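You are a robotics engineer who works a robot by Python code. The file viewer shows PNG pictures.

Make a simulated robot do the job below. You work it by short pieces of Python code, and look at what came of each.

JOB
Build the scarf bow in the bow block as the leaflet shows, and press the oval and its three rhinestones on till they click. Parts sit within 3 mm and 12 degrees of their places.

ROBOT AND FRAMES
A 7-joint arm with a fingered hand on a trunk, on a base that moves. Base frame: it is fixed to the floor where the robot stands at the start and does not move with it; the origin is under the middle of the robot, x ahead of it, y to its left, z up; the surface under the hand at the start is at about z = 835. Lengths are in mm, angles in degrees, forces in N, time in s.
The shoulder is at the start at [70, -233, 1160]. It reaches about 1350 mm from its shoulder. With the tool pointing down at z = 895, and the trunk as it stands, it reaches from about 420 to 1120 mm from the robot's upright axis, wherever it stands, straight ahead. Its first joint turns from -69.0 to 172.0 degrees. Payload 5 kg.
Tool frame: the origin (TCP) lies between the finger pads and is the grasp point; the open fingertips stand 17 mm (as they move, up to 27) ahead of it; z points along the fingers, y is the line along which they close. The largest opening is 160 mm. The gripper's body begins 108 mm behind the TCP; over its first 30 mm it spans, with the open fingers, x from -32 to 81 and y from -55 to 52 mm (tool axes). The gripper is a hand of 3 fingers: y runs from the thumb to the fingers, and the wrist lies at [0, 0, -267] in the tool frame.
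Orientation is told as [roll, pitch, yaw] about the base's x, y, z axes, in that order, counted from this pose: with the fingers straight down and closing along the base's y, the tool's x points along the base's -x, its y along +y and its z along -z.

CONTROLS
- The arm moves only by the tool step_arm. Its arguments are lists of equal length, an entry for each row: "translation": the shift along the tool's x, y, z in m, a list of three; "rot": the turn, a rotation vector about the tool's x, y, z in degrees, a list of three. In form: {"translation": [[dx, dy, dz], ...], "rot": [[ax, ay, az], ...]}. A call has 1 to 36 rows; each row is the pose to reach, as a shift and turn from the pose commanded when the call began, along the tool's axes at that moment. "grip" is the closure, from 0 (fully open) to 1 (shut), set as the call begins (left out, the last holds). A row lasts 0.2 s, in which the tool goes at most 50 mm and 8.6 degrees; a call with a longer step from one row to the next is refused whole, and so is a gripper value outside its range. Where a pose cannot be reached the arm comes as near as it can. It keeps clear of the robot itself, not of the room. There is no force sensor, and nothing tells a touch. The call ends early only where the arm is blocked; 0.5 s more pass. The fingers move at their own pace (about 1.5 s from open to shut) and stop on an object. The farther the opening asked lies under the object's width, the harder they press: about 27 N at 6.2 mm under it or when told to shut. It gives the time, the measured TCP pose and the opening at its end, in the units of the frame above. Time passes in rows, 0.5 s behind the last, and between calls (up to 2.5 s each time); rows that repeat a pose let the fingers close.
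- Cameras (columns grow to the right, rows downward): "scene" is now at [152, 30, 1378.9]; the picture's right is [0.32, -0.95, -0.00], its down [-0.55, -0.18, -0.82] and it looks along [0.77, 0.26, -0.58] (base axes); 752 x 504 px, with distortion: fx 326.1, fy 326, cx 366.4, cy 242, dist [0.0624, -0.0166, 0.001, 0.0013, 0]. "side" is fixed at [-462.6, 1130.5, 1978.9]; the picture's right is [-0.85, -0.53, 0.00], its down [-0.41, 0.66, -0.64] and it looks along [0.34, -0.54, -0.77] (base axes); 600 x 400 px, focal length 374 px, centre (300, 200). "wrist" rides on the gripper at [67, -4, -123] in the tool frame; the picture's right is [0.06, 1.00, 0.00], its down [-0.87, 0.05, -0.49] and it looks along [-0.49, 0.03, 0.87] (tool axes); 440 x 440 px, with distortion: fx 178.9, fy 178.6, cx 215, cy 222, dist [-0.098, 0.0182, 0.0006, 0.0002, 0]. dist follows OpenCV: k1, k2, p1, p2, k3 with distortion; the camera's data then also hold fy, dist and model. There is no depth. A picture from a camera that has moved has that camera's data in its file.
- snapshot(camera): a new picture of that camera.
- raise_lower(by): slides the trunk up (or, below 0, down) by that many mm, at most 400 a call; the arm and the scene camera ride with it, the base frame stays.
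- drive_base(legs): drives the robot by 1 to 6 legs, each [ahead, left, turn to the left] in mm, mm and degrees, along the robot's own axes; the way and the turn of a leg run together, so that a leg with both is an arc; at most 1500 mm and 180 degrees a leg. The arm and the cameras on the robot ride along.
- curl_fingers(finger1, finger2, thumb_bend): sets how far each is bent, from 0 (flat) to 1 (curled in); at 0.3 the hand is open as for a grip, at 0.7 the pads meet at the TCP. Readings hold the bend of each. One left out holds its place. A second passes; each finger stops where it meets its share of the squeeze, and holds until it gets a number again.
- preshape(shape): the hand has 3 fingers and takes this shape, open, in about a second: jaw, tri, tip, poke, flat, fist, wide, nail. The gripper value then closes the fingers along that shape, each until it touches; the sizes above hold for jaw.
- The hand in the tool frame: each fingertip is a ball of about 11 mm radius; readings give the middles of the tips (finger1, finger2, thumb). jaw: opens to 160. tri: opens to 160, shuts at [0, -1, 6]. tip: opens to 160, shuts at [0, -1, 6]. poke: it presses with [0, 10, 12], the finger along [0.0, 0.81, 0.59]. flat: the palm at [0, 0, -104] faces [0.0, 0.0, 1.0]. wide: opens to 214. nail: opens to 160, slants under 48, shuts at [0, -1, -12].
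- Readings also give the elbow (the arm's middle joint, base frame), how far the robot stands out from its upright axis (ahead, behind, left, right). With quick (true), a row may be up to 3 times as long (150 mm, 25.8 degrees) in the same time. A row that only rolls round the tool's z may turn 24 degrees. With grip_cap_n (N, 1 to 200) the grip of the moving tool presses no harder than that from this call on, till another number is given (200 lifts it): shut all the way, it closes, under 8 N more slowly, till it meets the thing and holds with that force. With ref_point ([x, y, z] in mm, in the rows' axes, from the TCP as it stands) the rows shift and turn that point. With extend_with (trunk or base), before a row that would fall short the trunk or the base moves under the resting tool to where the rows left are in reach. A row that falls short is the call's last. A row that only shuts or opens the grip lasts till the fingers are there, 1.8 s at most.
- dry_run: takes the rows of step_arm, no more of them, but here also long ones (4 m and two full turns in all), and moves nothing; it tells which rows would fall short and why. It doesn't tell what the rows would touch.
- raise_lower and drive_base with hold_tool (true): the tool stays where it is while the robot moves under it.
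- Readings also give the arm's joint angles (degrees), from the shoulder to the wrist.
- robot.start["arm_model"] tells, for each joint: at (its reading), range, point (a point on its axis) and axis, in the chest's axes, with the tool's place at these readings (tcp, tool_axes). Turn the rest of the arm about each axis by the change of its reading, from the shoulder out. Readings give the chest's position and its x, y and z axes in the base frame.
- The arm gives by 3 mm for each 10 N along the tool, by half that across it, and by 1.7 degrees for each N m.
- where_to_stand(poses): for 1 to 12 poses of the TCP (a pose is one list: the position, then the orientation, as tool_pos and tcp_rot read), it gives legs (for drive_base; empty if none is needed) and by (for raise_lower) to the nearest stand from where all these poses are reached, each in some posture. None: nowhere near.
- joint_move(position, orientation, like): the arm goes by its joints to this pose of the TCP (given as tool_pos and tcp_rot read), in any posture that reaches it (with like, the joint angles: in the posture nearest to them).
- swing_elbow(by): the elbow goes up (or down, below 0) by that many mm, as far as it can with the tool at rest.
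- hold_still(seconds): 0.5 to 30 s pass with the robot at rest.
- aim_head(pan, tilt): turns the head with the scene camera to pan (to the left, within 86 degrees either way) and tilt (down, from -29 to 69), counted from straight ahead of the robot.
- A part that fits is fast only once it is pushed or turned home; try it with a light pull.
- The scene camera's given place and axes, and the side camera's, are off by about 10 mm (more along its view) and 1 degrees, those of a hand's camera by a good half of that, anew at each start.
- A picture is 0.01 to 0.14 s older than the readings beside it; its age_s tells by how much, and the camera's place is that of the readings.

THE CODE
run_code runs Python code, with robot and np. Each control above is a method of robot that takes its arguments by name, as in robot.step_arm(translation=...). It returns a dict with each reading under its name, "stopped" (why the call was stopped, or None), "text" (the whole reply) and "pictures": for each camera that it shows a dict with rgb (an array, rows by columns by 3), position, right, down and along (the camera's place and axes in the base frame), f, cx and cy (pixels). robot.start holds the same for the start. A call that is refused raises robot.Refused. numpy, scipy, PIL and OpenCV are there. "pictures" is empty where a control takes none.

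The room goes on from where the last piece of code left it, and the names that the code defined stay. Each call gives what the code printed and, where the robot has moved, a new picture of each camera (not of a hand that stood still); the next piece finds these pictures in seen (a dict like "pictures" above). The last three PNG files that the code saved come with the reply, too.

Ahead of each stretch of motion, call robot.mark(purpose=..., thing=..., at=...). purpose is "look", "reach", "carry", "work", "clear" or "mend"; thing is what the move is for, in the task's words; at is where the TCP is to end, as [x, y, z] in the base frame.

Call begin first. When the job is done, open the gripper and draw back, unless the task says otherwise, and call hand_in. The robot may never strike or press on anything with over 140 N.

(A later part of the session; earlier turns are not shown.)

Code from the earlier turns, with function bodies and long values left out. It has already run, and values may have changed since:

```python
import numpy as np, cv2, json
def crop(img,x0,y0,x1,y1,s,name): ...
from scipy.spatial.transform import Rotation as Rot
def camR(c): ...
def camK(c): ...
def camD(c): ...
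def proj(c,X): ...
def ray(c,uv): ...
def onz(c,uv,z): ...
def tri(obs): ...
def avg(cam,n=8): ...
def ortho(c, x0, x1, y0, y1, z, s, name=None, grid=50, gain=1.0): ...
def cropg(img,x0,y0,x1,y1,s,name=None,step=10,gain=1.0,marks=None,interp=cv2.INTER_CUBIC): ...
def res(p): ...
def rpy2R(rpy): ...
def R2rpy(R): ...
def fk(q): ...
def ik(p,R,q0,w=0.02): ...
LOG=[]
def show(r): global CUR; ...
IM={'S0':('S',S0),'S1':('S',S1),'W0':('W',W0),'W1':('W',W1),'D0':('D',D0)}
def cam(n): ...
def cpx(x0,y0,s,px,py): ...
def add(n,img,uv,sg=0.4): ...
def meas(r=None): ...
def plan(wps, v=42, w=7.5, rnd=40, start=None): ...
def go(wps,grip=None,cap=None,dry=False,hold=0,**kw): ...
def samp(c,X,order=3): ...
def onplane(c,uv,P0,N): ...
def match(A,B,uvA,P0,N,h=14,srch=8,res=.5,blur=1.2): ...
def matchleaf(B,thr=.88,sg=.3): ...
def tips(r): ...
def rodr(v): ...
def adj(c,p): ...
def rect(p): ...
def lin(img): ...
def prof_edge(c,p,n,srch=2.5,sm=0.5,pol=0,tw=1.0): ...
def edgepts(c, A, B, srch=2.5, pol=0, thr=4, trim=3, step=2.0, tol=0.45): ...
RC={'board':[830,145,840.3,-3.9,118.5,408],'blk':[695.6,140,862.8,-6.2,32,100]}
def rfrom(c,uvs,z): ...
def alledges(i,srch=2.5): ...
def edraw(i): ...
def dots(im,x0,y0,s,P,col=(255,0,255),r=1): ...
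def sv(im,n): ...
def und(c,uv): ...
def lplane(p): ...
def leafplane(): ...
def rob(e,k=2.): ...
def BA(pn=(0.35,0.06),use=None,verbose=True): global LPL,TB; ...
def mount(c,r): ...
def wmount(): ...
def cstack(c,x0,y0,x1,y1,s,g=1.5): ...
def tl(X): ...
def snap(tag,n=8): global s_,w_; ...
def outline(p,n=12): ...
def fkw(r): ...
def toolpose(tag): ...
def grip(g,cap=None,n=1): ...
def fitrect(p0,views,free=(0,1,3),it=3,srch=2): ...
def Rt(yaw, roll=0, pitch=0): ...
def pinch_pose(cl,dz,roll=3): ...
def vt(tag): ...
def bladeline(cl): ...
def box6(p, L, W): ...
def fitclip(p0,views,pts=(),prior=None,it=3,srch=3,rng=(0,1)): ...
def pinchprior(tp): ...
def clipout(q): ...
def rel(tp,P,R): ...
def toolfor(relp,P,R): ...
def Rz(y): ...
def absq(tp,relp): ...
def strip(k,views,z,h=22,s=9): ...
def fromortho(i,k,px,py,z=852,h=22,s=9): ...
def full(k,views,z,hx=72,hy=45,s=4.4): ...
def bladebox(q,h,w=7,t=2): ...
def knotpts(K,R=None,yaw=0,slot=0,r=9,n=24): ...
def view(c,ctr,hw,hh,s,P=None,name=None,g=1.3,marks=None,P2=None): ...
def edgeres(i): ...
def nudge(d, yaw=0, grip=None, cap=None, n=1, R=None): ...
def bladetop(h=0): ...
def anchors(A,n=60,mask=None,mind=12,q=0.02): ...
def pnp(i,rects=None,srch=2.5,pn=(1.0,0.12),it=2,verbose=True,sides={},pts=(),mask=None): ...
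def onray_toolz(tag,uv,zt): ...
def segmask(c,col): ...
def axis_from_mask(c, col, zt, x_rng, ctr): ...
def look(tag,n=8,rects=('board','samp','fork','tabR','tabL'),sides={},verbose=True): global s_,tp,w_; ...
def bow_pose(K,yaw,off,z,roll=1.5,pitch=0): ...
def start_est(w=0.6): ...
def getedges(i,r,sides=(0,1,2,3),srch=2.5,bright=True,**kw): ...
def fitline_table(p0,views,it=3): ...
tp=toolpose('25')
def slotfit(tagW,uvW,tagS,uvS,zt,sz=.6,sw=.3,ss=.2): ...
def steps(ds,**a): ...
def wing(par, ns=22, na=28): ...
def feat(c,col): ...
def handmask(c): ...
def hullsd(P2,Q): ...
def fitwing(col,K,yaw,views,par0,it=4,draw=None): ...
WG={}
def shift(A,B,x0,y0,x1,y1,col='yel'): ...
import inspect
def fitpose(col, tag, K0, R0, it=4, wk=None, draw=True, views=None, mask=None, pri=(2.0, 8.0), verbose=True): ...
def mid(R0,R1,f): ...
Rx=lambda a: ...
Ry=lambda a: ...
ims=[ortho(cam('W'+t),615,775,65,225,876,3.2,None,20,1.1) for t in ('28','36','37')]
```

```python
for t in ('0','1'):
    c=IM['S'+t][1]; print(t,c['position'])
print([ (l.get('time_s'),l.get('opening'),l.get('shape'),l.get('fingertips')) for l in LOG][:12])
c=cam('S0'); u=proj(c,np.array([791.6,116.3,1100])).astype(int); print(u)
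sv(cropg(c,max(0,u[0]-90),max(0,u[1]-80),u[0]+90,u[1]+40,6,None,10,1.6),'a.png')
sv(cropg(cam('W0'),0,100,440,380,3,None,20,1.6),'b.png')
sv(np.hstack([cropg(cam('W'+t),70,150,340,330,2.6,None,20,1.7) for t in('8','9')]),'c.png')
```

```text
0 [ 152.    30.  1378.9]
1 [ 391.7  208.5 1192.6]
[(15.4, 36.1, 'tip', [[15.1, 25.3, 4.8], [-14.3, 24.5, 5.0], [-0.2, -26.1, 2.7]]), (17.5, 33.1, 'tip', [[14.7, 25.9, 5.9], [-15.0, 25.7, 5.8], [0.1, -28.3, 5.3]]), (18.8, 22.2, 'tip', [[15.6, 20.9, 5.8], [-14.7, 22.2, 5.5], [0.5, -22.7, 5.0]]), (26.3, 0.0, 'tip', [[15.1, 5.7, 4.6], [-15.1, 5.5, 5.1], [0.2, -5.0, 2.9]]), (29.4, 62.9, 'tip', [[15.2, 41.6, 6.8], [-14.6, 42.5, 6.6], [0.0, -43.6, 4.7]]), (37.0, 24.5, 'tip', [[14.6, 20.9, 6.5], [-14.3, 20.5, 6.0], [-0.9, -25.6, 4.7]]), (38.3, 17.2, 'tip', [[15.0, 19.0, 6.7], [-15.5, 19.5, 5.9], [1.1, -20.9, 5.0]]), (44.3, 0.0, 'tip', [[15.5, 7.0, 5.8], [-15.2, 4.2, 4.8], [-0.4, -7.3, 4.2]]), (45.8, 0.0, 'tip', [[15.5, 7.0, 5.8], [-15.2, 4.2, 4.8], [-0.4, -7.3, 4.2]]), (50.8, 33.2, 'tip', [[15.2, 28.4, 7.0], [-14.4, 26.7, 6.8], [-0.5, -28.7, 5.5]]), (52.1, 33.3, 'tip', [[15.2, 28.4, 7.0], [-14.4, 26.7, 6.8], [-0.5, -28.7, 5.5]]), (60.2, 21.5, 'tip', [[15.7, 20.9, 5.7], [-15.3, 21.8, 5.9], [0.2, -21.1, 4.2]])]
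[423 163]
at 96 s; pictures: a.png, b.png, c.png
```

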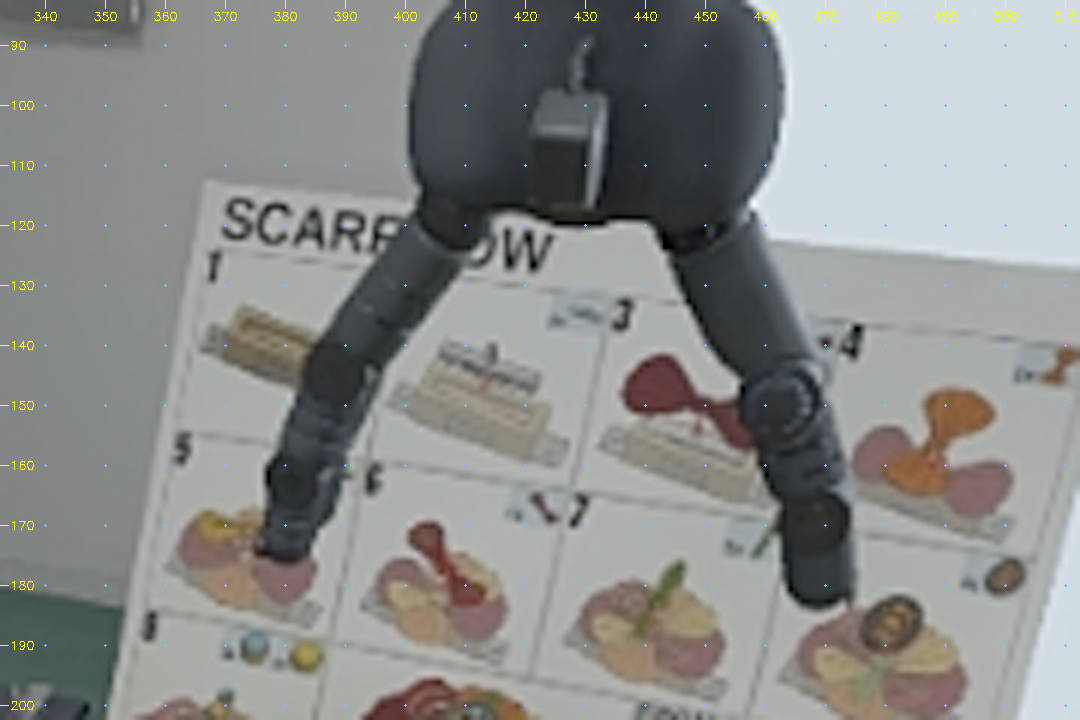

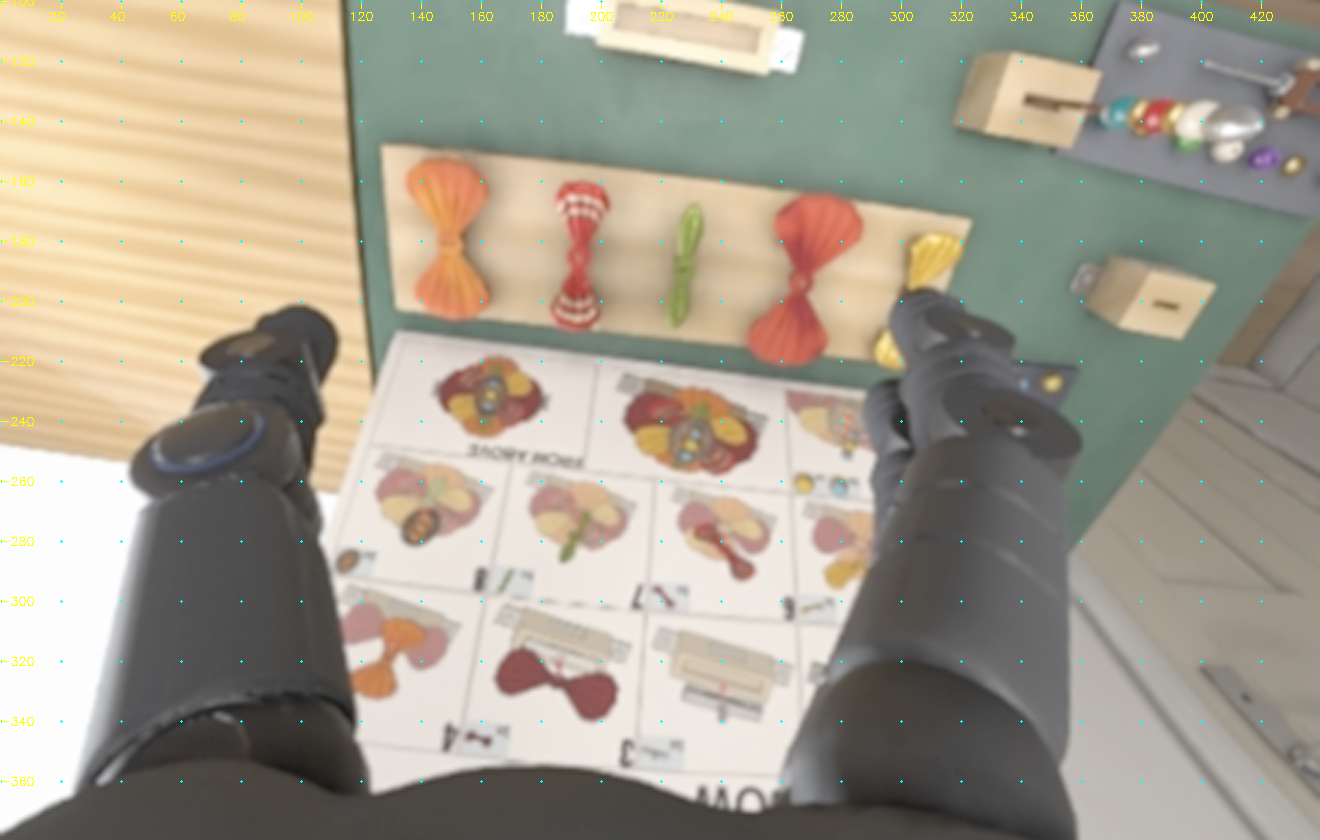

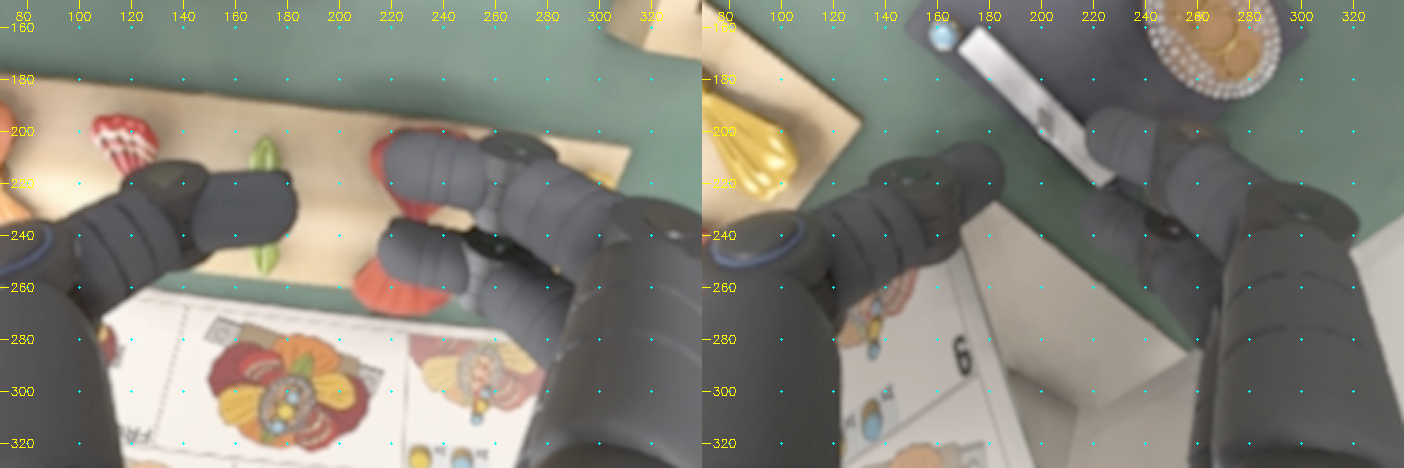

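```python
_feat0=feat
def feat(c,col):
    if col!='yel': return _feat0(c,col)
    f=np.log(c.get('f32',c['rgb']).astype(np.float32)+8); r,g,b=f[...,0],f[...,1],f[...,2]
    v=np.minimum(np.minimum((g-r+.42)*2.0,(g-b-.30)),(r-g+.05)*3+.1)*100
    d=dict(c); d['f32']=np.repeat(np.clip(v,-25,25)[...,None],3,2); return d
t37=toolpose('37'); K0=t37[0]+t37[1]@np.array([1,-4.5,8.])
for a in (80,92):
    K_,R_=fitpose('yel','37',K0,Rz(-61)@Rx(a),it=5,pri=(3,15))
    print(np.round(rel(t37,K_,R_)[0],1))
Mw=wing(WG['yel']); Mw=np.r_[Mw,Mw@Rz(180).T]; X=K_+Mw@R_.T; print('low',X[:len(X)//2,2].min()-t37[0][2],X[len(X)//2:,2].min()-t37[0][2])
sv(np.hstack([np.clip(feat(cam(i),'yel')['f32'][a:a+140,b:b+140]*5+128,0,255).astype(np.uint8).repeat(4,0).repeat(4,1) for i,a,b in(('W37',140,130),('S37',260,360))]),'a.png')
```

```text
yel 37 K [692.79 144.92 901.86] roll,pitch,yaw [ 69.5  -8.3 -62.4] cost 64.4 [('W37', 29), ('W37', 54), ('S37', 9), ('S37', 50)]
[ 1.9 -3.8 12. ]
yel 37 K [692.81 144.92 901.87] roll,pitch,yaw [ 69.6  -8.3 -62.4] cost 65.8 [('W37', 29), ('W37', 54), ('S37', 9), ('S37', 50)]
[ 1.9 -3.8 12. ]
low -21.06462903097929 -32.13444454813077
at 96 s; pictures: c.png, a.png
```

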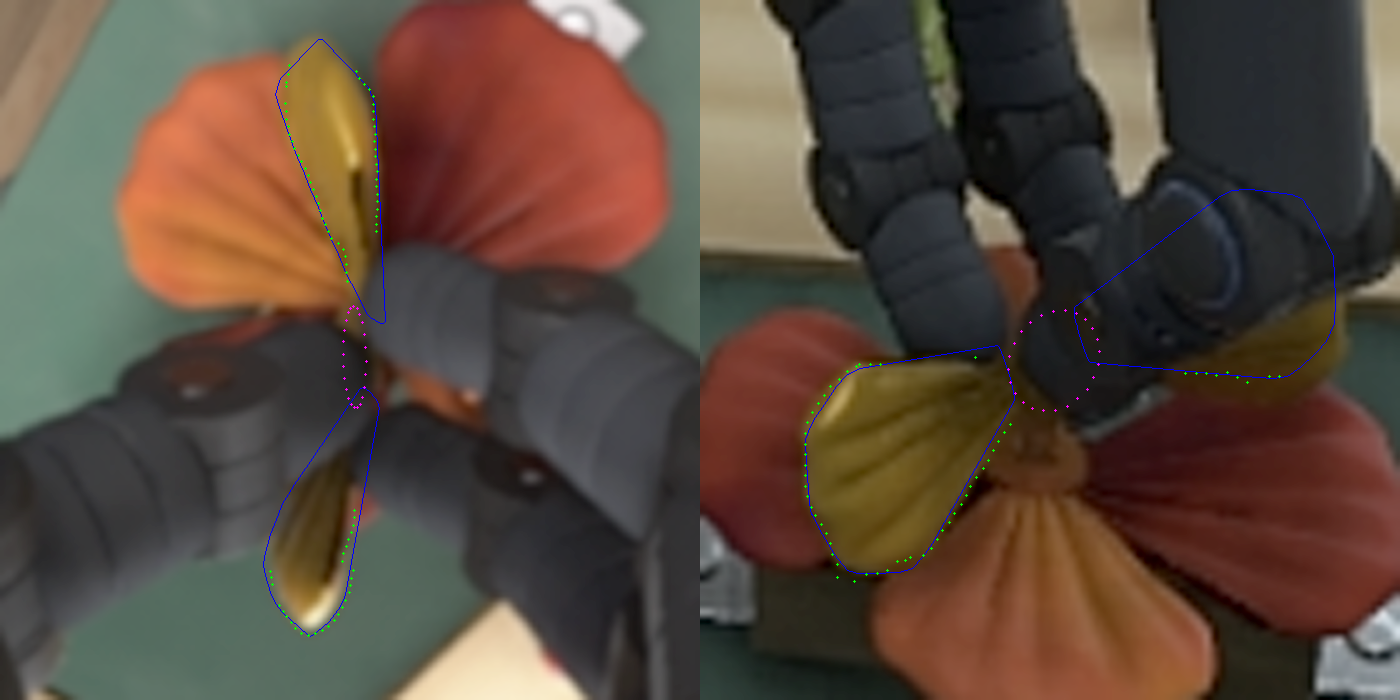

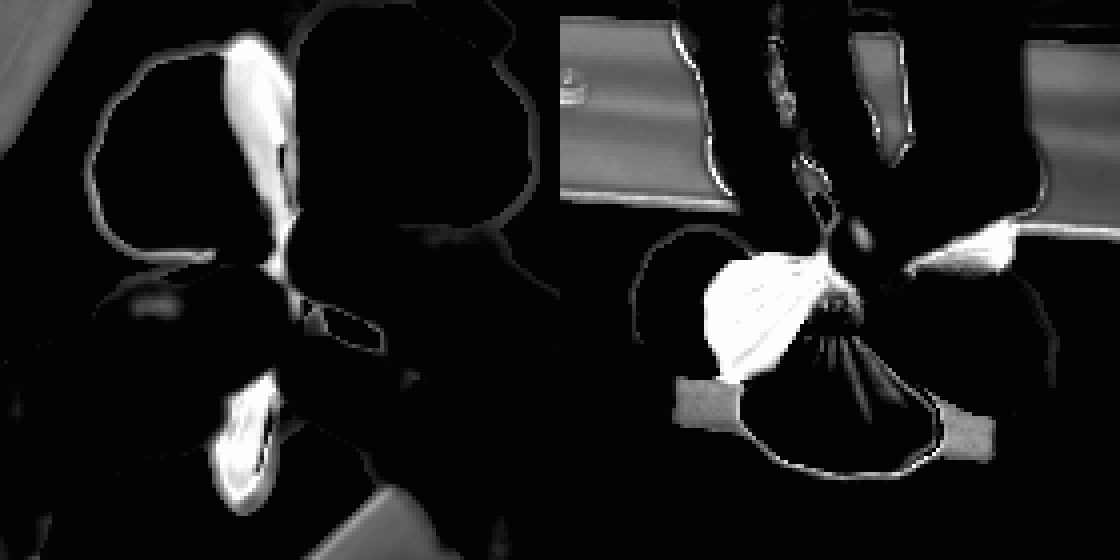

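```python
robot.mark(purpose='mend',thing='yellow bow',at=[688,5,865])
p0,R0=tp; R1=Rt(-33,-14,0); p1=np.array([688,5,866.])
wp=[(p0+[0,-3,14],R0),(np.array([690,32,920.]),mid(R0,R1,.85)),(p1+[0,0,20],R1),(p1,R1)]
tr,ro=plan(wp,start=tp,v=30,w=6,rnd=16); r=robot.dry_run(translation=tr,rot=ro); print(r['text'][:200])
if 'every row is in reach' in r['text']:
    go(wp,start=tp,v=30,w=6,rnd=16)
    look('38',rects=('board','samp','fork','tabR','tabL','blk'))
    view(cam('W38'),tp[0]+[0,0,-10],70,70,6,name='a.png',g=1.4)
    view(cam('S38'),tp[0]+[0,0,-10],70,50,8,name='b.png',g=1.7)
```

```text
every row is in reach
fingertips at the last pose, as now bent (base frame): [[677.0, 21.0, 857.0], [702.0, 4.0, 858.0], [681.0, -1.0, 864.0]]
10 rows
{'stopped': None, 'time_s': 98.1, 'tool_pos': [686.3, 7.8, 866.3], 'tcp_rot': [-13.8, -0.1, -32.8], 'opening': 0.2, 'shape': 'tip', 'bend': [0.71, 0.71, 0.7], 'fingertips': [[14.7, 7.8, 6.2], [-14.9, 7.3, 6.4], [0.4, -9.9, 4.4]], 'joint angles': [148.1, 33.3, -119.9, 137.8, -72.4, 44.3, 125.4], 'robot x, y, heading': [232.1, 204.1, 0.1], 'chest position': [235.4, 203.5, 958.2]}
mount [  67.12   -5.22 -122.61] rot [-0.06  0.27  0.1 ] scene [ 391.7  208.  1190.7] [ 0.8803  0.0484 -0.4719]
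W38 dp [ 0.2   1.72  1.38 -0.07  0.03 -0.05] cost 15.0 edges [('board', 0, 21), ('board', 1, 29), ('board', 2, 11), ('tabR', 0, 20), ('tabR', 1, 24), ('tabR', 2, 12)] pts 0
tool [687.     5.98 866.55] [-14.08  -0.12 -32.79] minus reading [ 0.7 -1.8  0.2]
a.png origin 136 146 scale 6
b.png origin 474 308 scale 8
at 98 s; pictures: scene, wrist, side, a.png, b.png
```

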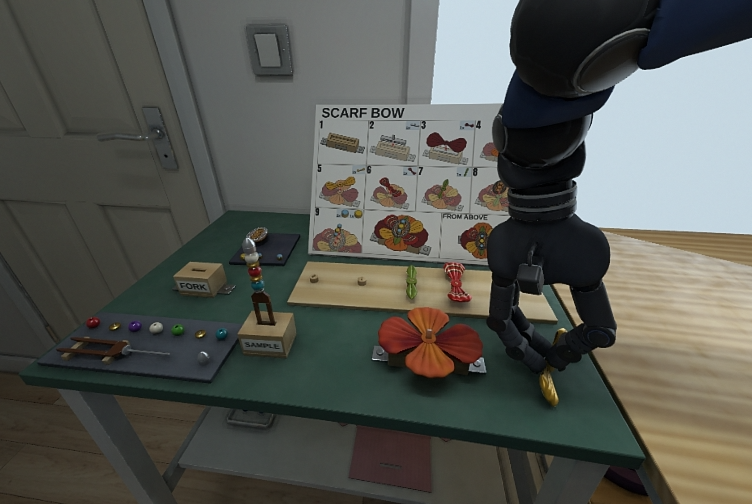

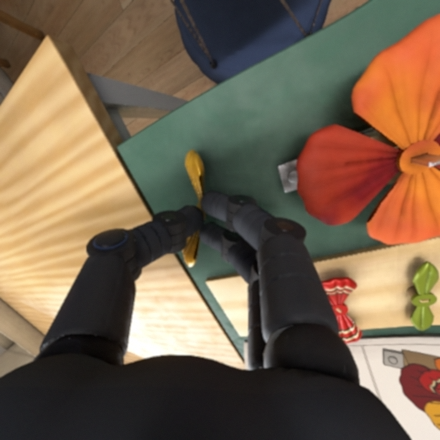

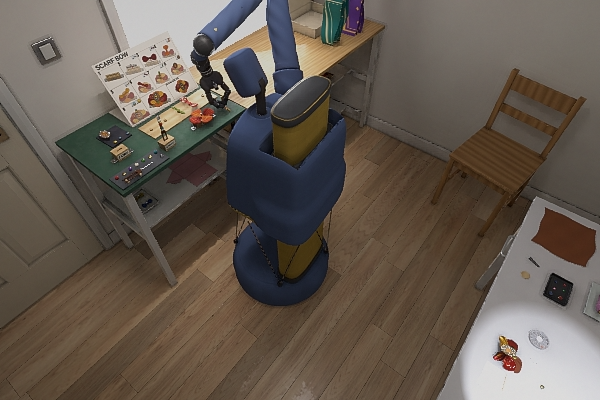

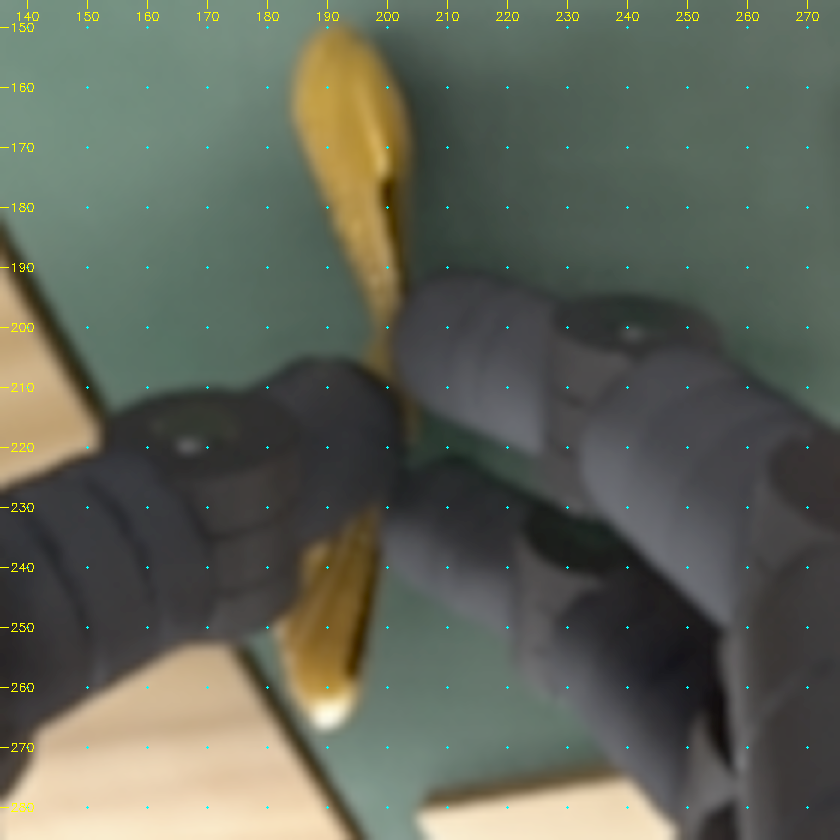

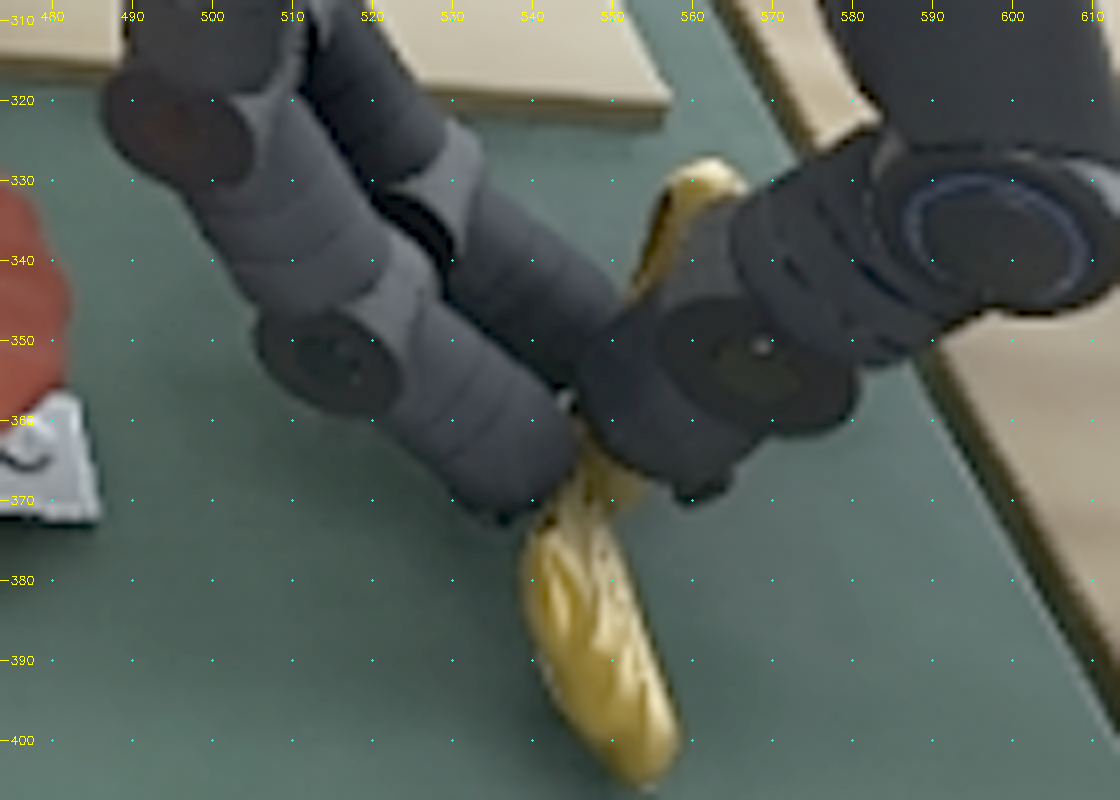

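```python
t38=toolpose('38'); K0=t38[0]+t38[1]@np.array([1.5,-3.8,11.])
K_,R_=fitpose('yel','38',K0,Rz(-34)@Rx(66),it=5,pri=(3,15))
X=K_+Mw@R_.T; print('low',X[:len(X)//2,2].min(),X[len(X)//2:,2].min())
```

```text
yel 38 K [ 6.8046e+02 -6.8000e-01  8.5361e+02] roll,pitch,yaw [ 53.1  -5.  -35.4] cost 33.4 [('W38', 7), ('W38', 47), ('S38', 12), ('S38', 52)]
low 845.5982579511369 839.0675651471838
at 98 s; pictures: c.png
```

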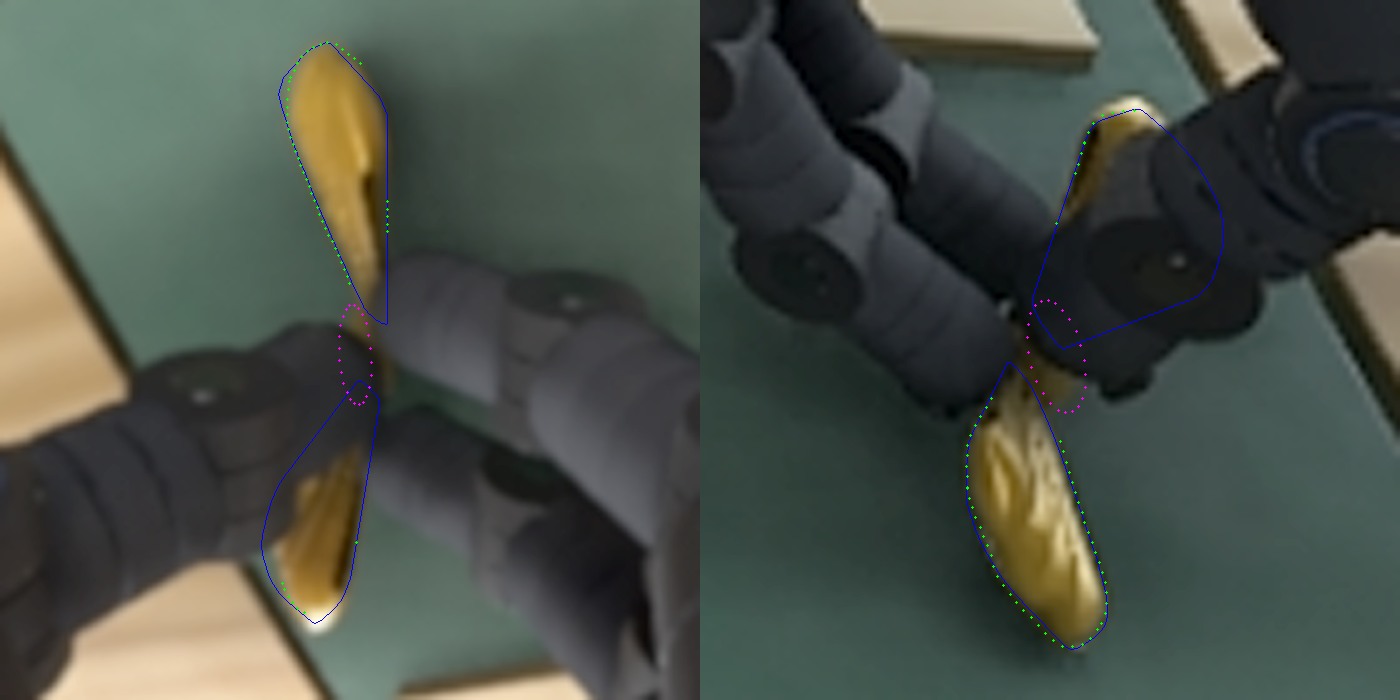

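```python
steps([[0,0,-3.5]])
steps([[0,0,0],[0,0,1],[0,0,3],[0,0,5]],grip=0.78)
look('39',rects=('board','samp','fork','tabR','tabL','blk'),verbose=False)
view(cam('W39'),tp[0]+[0,0,-20],70,70,6,name='a.png',g=1.4)
view(cam('S39'),tp[0]+[0,0,-20],70,50,8,name='b.png',g=1.7)
K_,R_=fitpose('yel','39',np.array([687,4,840.5]),Rz(-35),it=6,pri=(4,10))
```

```text
{'stopped': None, 'time_s': 98.7, 'tool_pos': [685.7, 6.5, 862.9], 'tcp_rot': [-13.8, -0.1, -32.8], 'opening': 0.2, 'shape': 'tip', 'bend': [0.71, 0.71, 0.7], 'fingertips': [[14.7, 7.8, 6.2], [-14.9, 7.3, 6.4], [0.4, -9.9, 4.4]], 'joint angles': [147.7, 33.3, -119.9, 137.9, -72.3, 43.9, 125.7], 'robot x, y, heading': [232.1, 204.1, 0.1], 'chest position': [235.3, 203.5, 958.2]}
{'stopped': None, 'time_s': 100.9, 'tool_pos': [687.4, 8.2, 867.9], 'tcp_rot': [-13.7, -0.2, -32.8], 'opening': 35.9, 'shape': 'tip', 'bend': [0.62, 0.61, 0.61], 'fingertips': [[15.1, 28.1, 6.3], [-14.7, 28.0, 6.5], [0.5, -28.7, 4.4]], 'joint angles': [148.0, 33.4, -119.7, 137.7, -72.6, 44.3, 125.3], 'robot x, y, heading': [232.1, 204.1, 0.1], 'chest position': [235.2, 203.5, 958.2]}
mount [  67.16   -5.45 -123.77] rot [-0.23  0.26  0.15] scene [ 391.5  208.  1190.8] [ 0.8804  0.0485 -0.4717]
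tool [687.5    6.42 868.22] [-14.    -0.04 -32.78] minus reading [ 0.1 -1.8  0.3]
a.png origin 139 141 scale 6
b.png origin 472 312 scale 8
yel 39 K [683.62   3.02 838.33] roll,pitch,yaw [ -7.7  -0.3 -32.4] cost 53.0 [('W39', 35), ('W39', 44), ('S39', 35), ('S39', 45)]
at 101 s; pictures: scene, wrist, side, a.png, b.png, c.png
```

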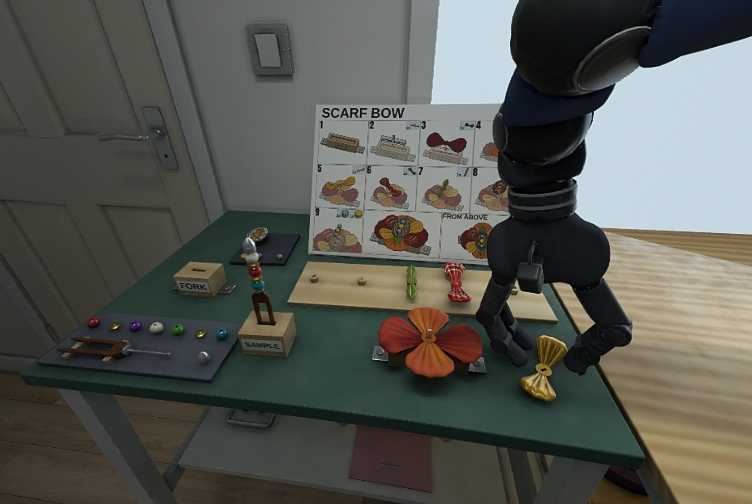

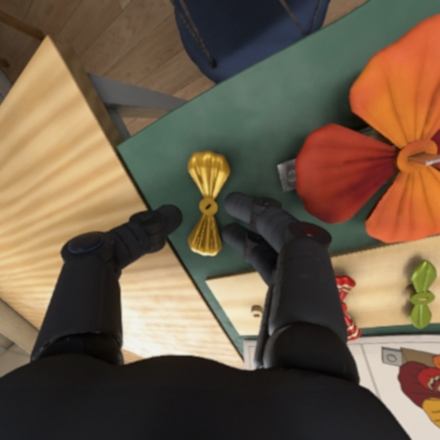

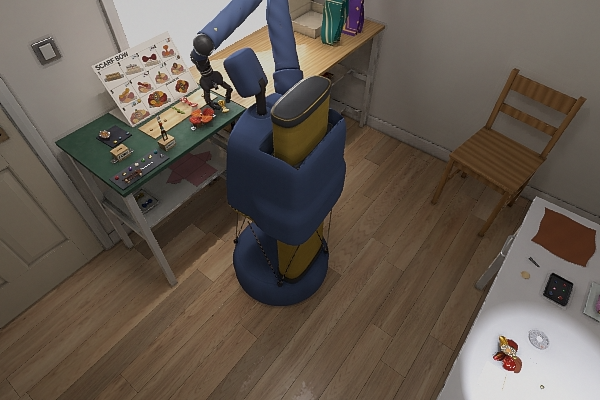

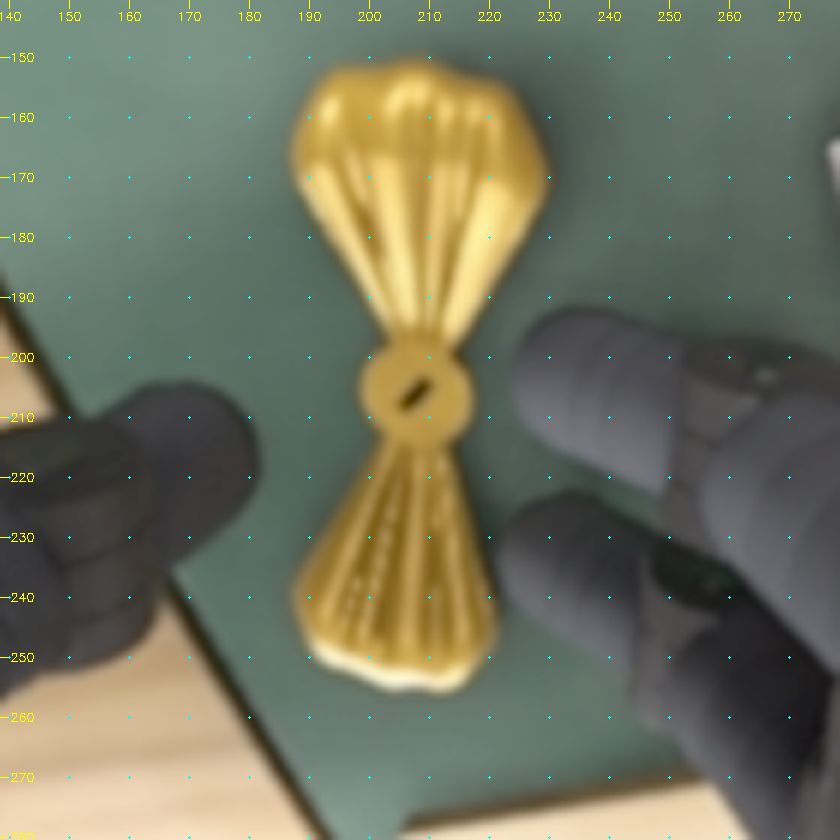

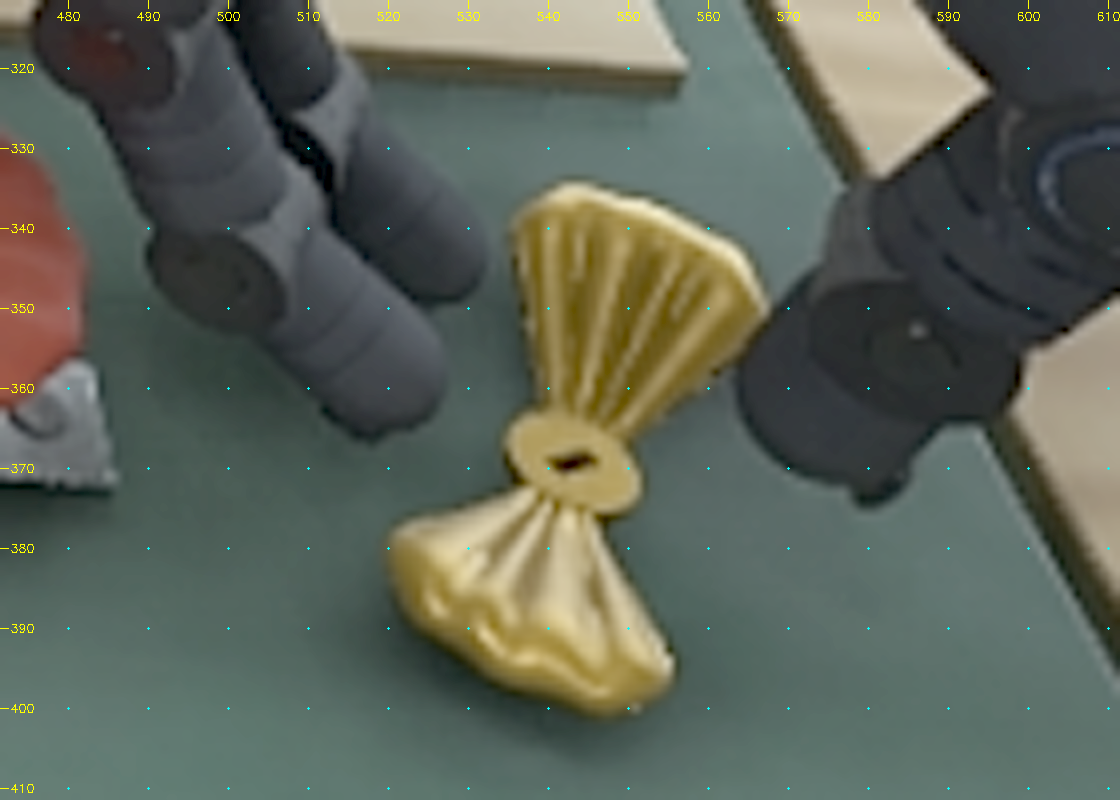

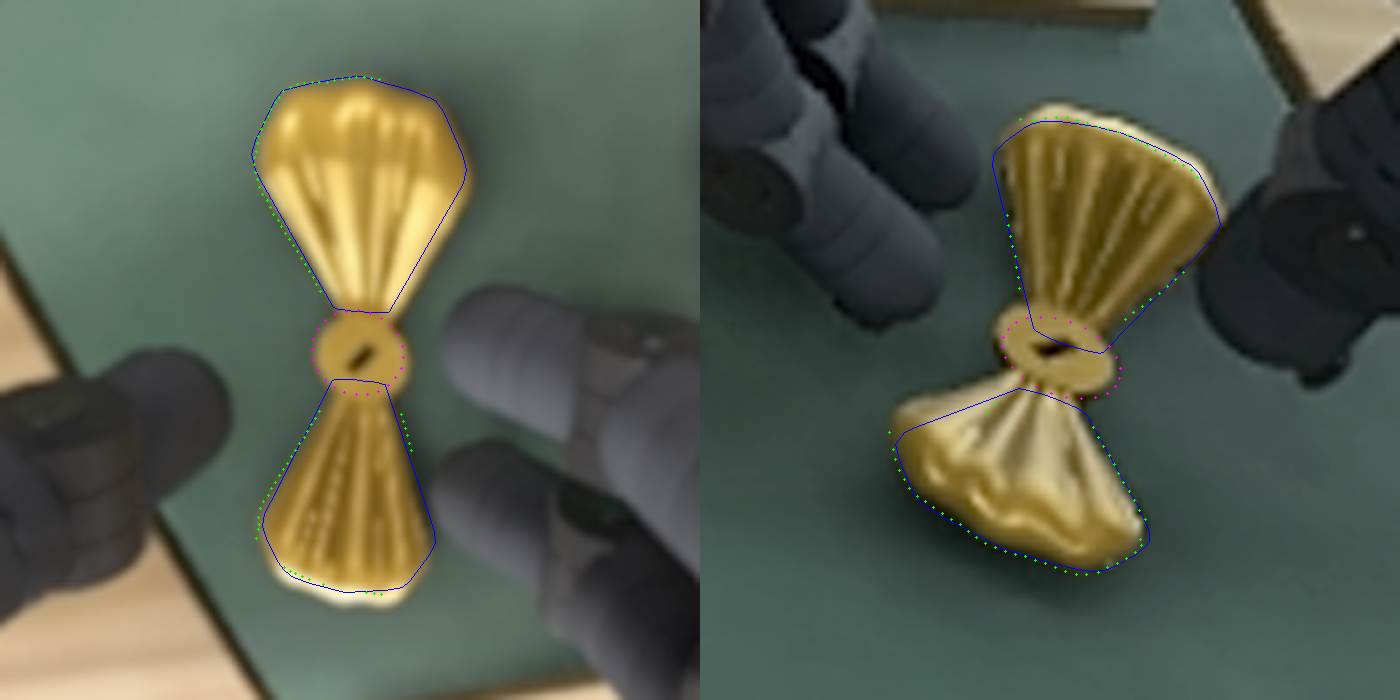

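```python
_featY=feat
def feat(c,col): return _featY(c,'yel') if col=='yel2' else _feat0(c,col)
WG['yel2']=WG['yel']
X=tri([(cam('W39'),(207.6,206.2)),(cam('S39'),(543.0,369.1))]); print('slot',X)
K_,R_=fitpose('yel','39',np.array([684,3,840.5]),Rz(-33),it=5,pri=(3,4))
print(onz(cam('W39'),(207.6,206.2),840.5),onz(cam('S39'),(543.0,369.1),840.5))
```

```text
slot (array([684.53747833,   3.93891652, 839.68147126]), [array([ 0.2, -0.1]), array([ 0.2, -0. ])])
yel 39 K [684.4    2.39 836.72] roll,pitch,yaw [ -9.6   0.1 -31.7] cost 65.7 [('W39', 48), ('W39', 44), ('S39', 35), ('S39', 47)]
[684.31702251   4.14873341 840.5       ] [683.8138602    4.60118487 840.5       ]
at 101 s; pictures: c.png
```

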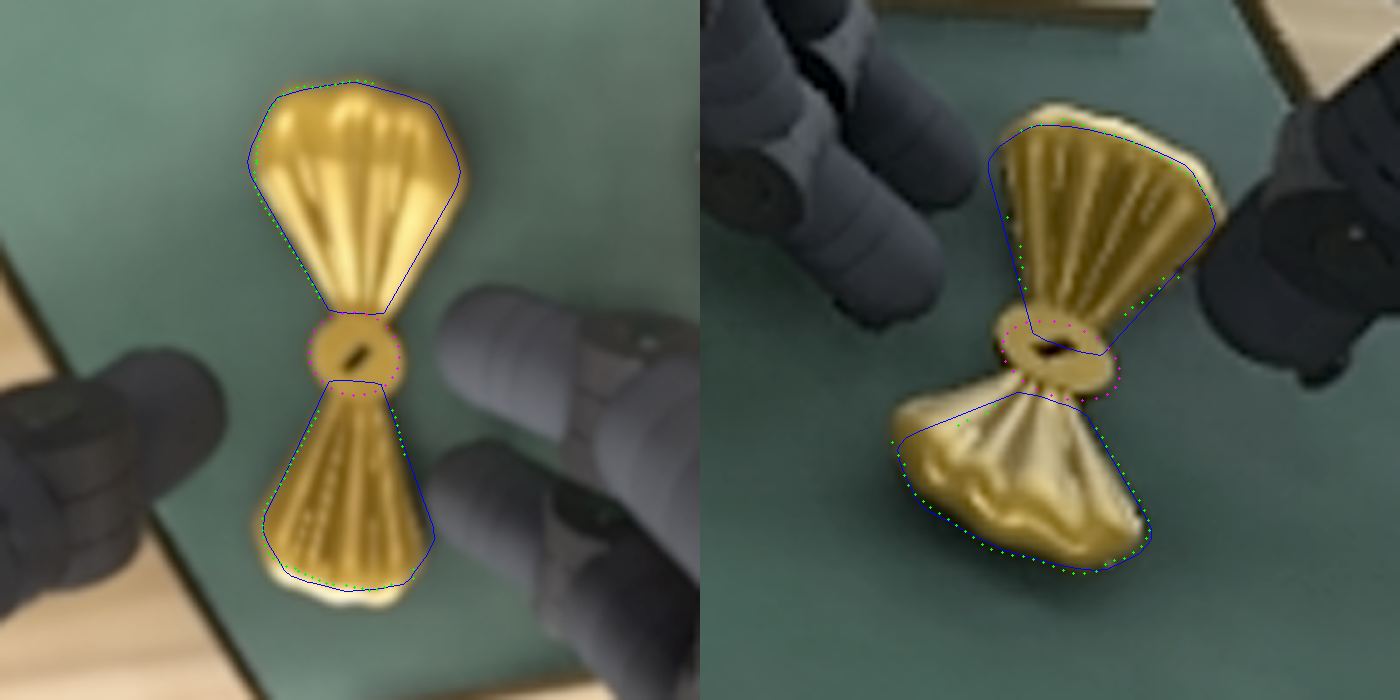

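```python
def feat(c,col):
    if col=='yel2': return _featY(c,'yel')
    if col in('yel3','str3'):
        f=c.get('f32',c['rgb']).astype(np.float32); v=np.clip((f[...,0]-0.8*f[...,1]),-30,40)*1.5
        d=dict(c); d['f32']=np.repeat(v[...,None],3,2); return d
    return _feat0(c,col)
WG['yel3']=WG['yel']
KY=np.array([684.5,4.0,839.9])
K_,R_=fitpose('yel3','39',KY,Rz(-33),it=5,pri=(1,4))
par,im=fitwing('yel3',KY,-32.7,['W39','S39'],WG['yel'][:16],it=4,draw=['W39','S39'])
sv(cv2.resize(im,None,fx=1.7,fy=1.7),'a.png')
```

```text
yel3 39 K [684.35   3.82 840.88] roll,pitch,yaw [ -1.2  -1.  -33.3] cost 34.8 [('W39', 37), ('W39', 48), ('S39', 37), ('S39', 54)]
yel3 L 53.3 dyaw -0.79 cost 26.0 n 132
 r [ 8.  19.3 30.7 38.8 45.2 50.1] 
 w [ 5.   6.9 15.8 18.4 15.9 12.5] 
 t [1.4 3.  4.7 6.4 7.1 3. ] 
 h [-2.5  2.2  5.7  7.6  8.6  9.1  9.4]
at 101 s; pictures: c.png, a.png
```

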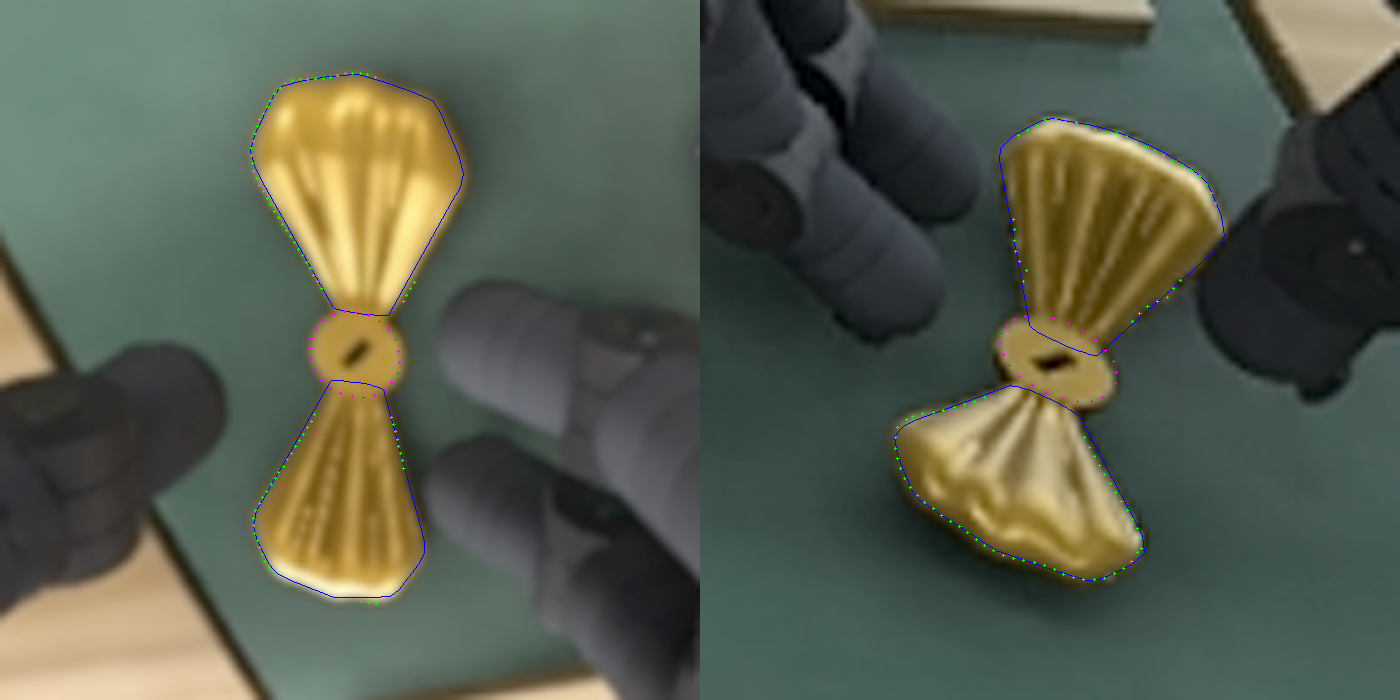

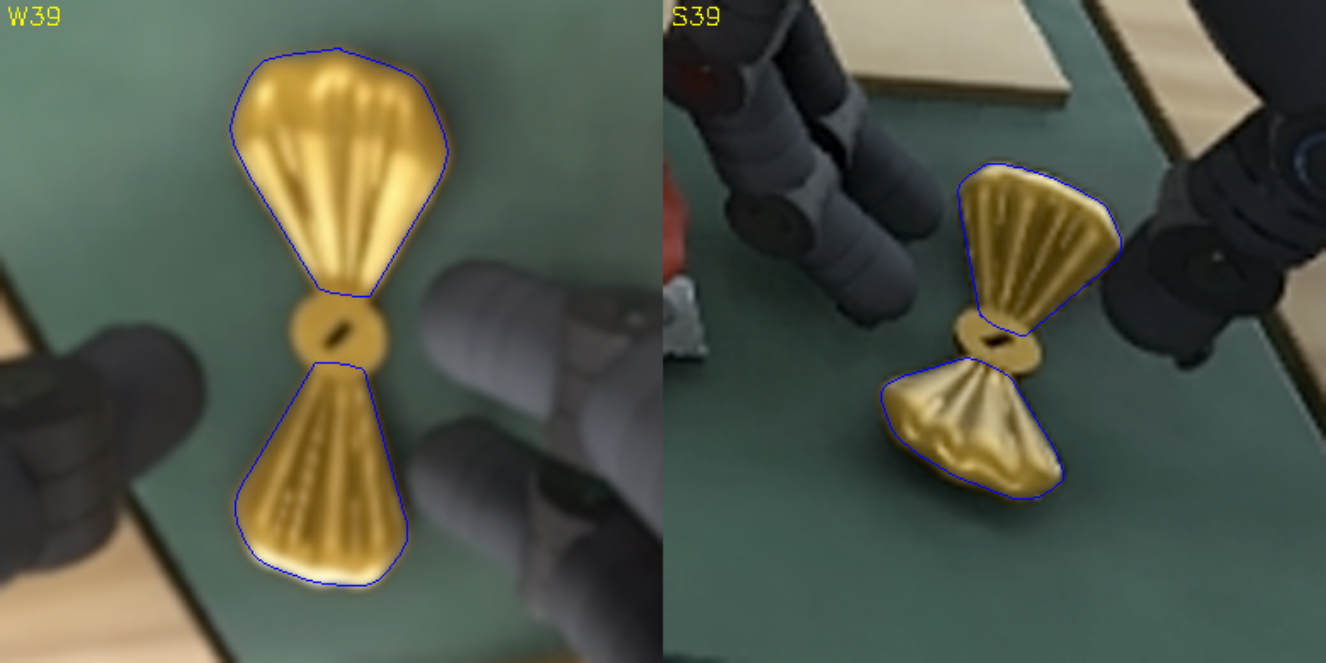

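```python
KY=np.array([684.4,3.9,840.]); YAWY=-33.4
def tips_pose(K,yaw,z,off=(0.5,1.0),roll=0.7):
    R=Rt(yaw,roll,0); p=np.array([K[0],K[1],0])-R@np.array([off[0],off[1],5.5]); p[2]=z; return p,R
p1,R1=tips_pose(KY,YAWY+90,859.5); p0,R0=tp
wp=[(p0+[0,-6,38],Rt(-26,-6,0)),(p1+[0,-8,46],Rt(30,0,0)),(p1+[0,0,18],Rt(54,.7,0)),(p1,R1)]
tr,ro=plan(wp,start=tp,v=30,w=7.5,rnd=14); r=robot.dry_run(translation=tr,rot=ro); print(len(tr),r['text'][:200])
for t_,r_ in zip(tr,ro):
    R=R0@Rot.from_rotvec(np.radians(r_)).as_matrix(); P_=p0+R0@np.array(t_)*1000; print(np.round(P_),np.round(R2rpy(R)),'f',np.round(P_+R@[15,72,6.5]),np.round(P_+R@[-15,72,6.5]))
```

```text
16 every row is in reach
fingertips at the last pose, as now bent (base frame): [[653.0, 8.0, 852.0], [669.0, 33.0, 851.0], [709.0, -11.0, 854.0]]
[687.   6. 873.] [-13.   0. -32.] f [711.  72. 851.] [737.  56. 851.]
[687.   3. 889.] [-10.   0. -29.] f [708.  72. 870.] [735.  57. 870.]
[687.   0. 905.] [ -6.   0. -24.] f [703.  71. 892.] [730.  59. 892.]
[687.  -0. 906.] [ -5.   0. -17.] f [694.  72. 893.] [722.  63. 893.]
[687.  -1. 906.] [ -4.   1. -10.] f [685.  72. 894.] [714.  67. 894.]
[687.  -2. 906.] [-4.  1. -3.] f [675.  71. 895.] [705.  69. 895.]
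[686.  -2. 906.] [-3.  1.  4.] f [666.  68. 896.] [696.  70. 896.]
[686.  -3. 906.] [-2.  1. 11.] f [658.  65. 897.] [687.  71. 897.]
[686.  -3. 906.] [-1.  1. 18.] f [649.  60. 898.] [678.  70. 897.]
[686.  -4. 906.] [-0.  0. 25.] f [642.  55. 898.] [669.  68. 898.]
[686.  -4. 903.] [ 0.  0. 32.] f [635.  50. 896.] [660.  65. 896.]
[686.  -1. 895.] [ 0.  0. 39.] f [628.  45. 889.] [652.  64. 889.]
[686.   1. 887.] [ 0.  0. 46.] f [623.  40. 881.] [644.  62. 881.]
[686.   3. 878.] [ 1.  0. 53.] f [619.  35. 872.] [637.  59. 872.]
[686.   4. 865.] [ 1.  0. 56.] f [618.  32. 859.] [634.  57. 859.]
[686.   4. 859.] [ 1.  0. 57.] f [617.  31. 854.] [634.  56. 854.]
at 101 s; pictures: scene, wrist, side
```

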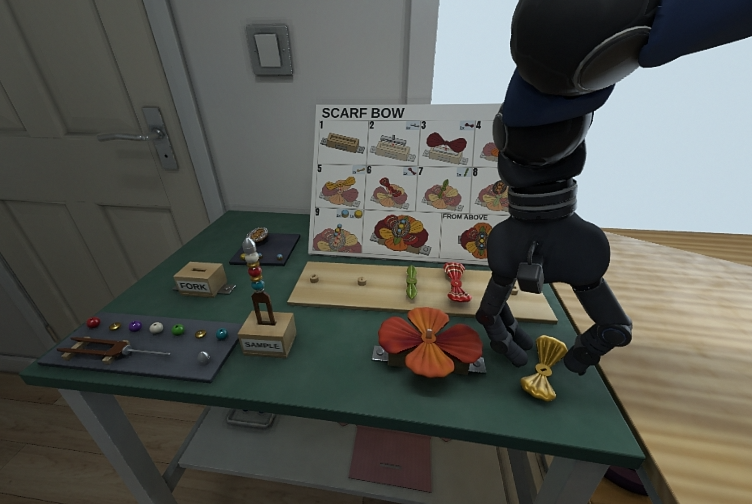

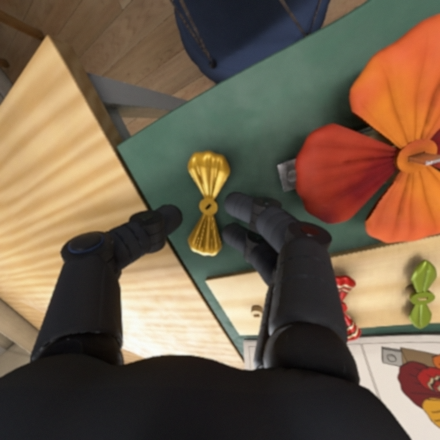

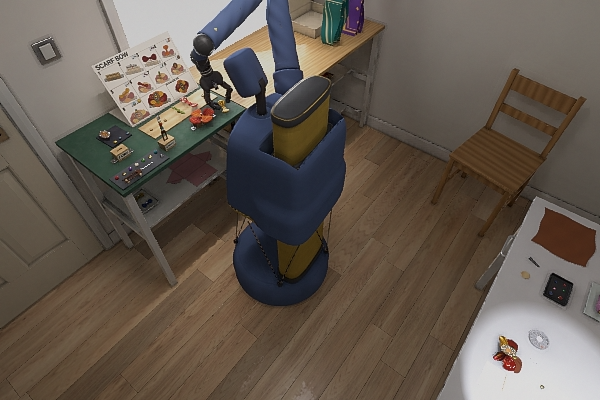

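```python
robot.mark(purpose='reach',thing='yellow bow',at=np.round(p1).tolist())
wp=[(p0+[0,-11,38],Rt(-27,-6,0)),(p1+[0,-8,46],Rt(30,0,0)),(p1+[0,0,18],Rt(54,.7,0)),(p1,R1)]
go(wp,start=tp,v=30,w=7.5,rnd=14,grip=0.25)
look('40',rects=('board','samp','fork','tabR','tabL','blk'))
V=vt('40'); print(np.round((V-KY)@Rz(YAWY),1))
view(cam('W40'),KY,110,60,5,P=knotpts(KY,yaw=YAWY,slot=-35),name='a.png',g=1.4)
view(cam('S40'),KY,90,70,6,name='b.png',g=1.7)
```

```text
16 rows
{'stopped': None, 'time_s': 104.5, 'tool_pos': [684.8, 5.0, 858.8], 'tcp_rot': [0.7, 0.0, 56.8], 'opening': 116.4, 'shape': 'tip', 'bend': [0.4, 0.4, 0.41], 'fingertips': [[14.8, 69.5, 5.3], [-14.8, 70.2, 7.2], [0.1, -71.9, 4.9]], 'joint angles': [150.1, 44.5, -119.7, 142.9, -65.9, 37.1, 38.5], 'robot x, y, heading': [232.1, 204.1, 0.1], 'chest position': [235.8, 203.5, 959.5]}
mount [  67.37   -4.58 -123.07] rot [-0.16  0.11 -0.07] scene [ 391.2  207.3 1192.4] [ 0.8805  0.0488 -0.4715]
W40 dp [ 0.52  0.34  0.74 -0.08 -0.06 -0.12] cost 33.0 edges [('board', 0, 54), ('board', 1, 32), ('board', 2, 15), ('tabR', 0, 9), ('tabR', 1, 17), ('tabR', 2, 9), ('blk', 1, 9)] pts 0
tool [684.71   4.61 859.  ] [ 0.52  0.06 56.76] minus reading [-0.1 -0.4  0.2]
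[[-70.2 -14.2  14.5]
 [-71.4  15.7  12.7]
 [ 73.3  -0.3  13. ]]
a.png origin 94 151 scale 5
b.png origin 453 300 scale 6
at 105 s; pictures: scene, wrist, side, a.png, b.png
```

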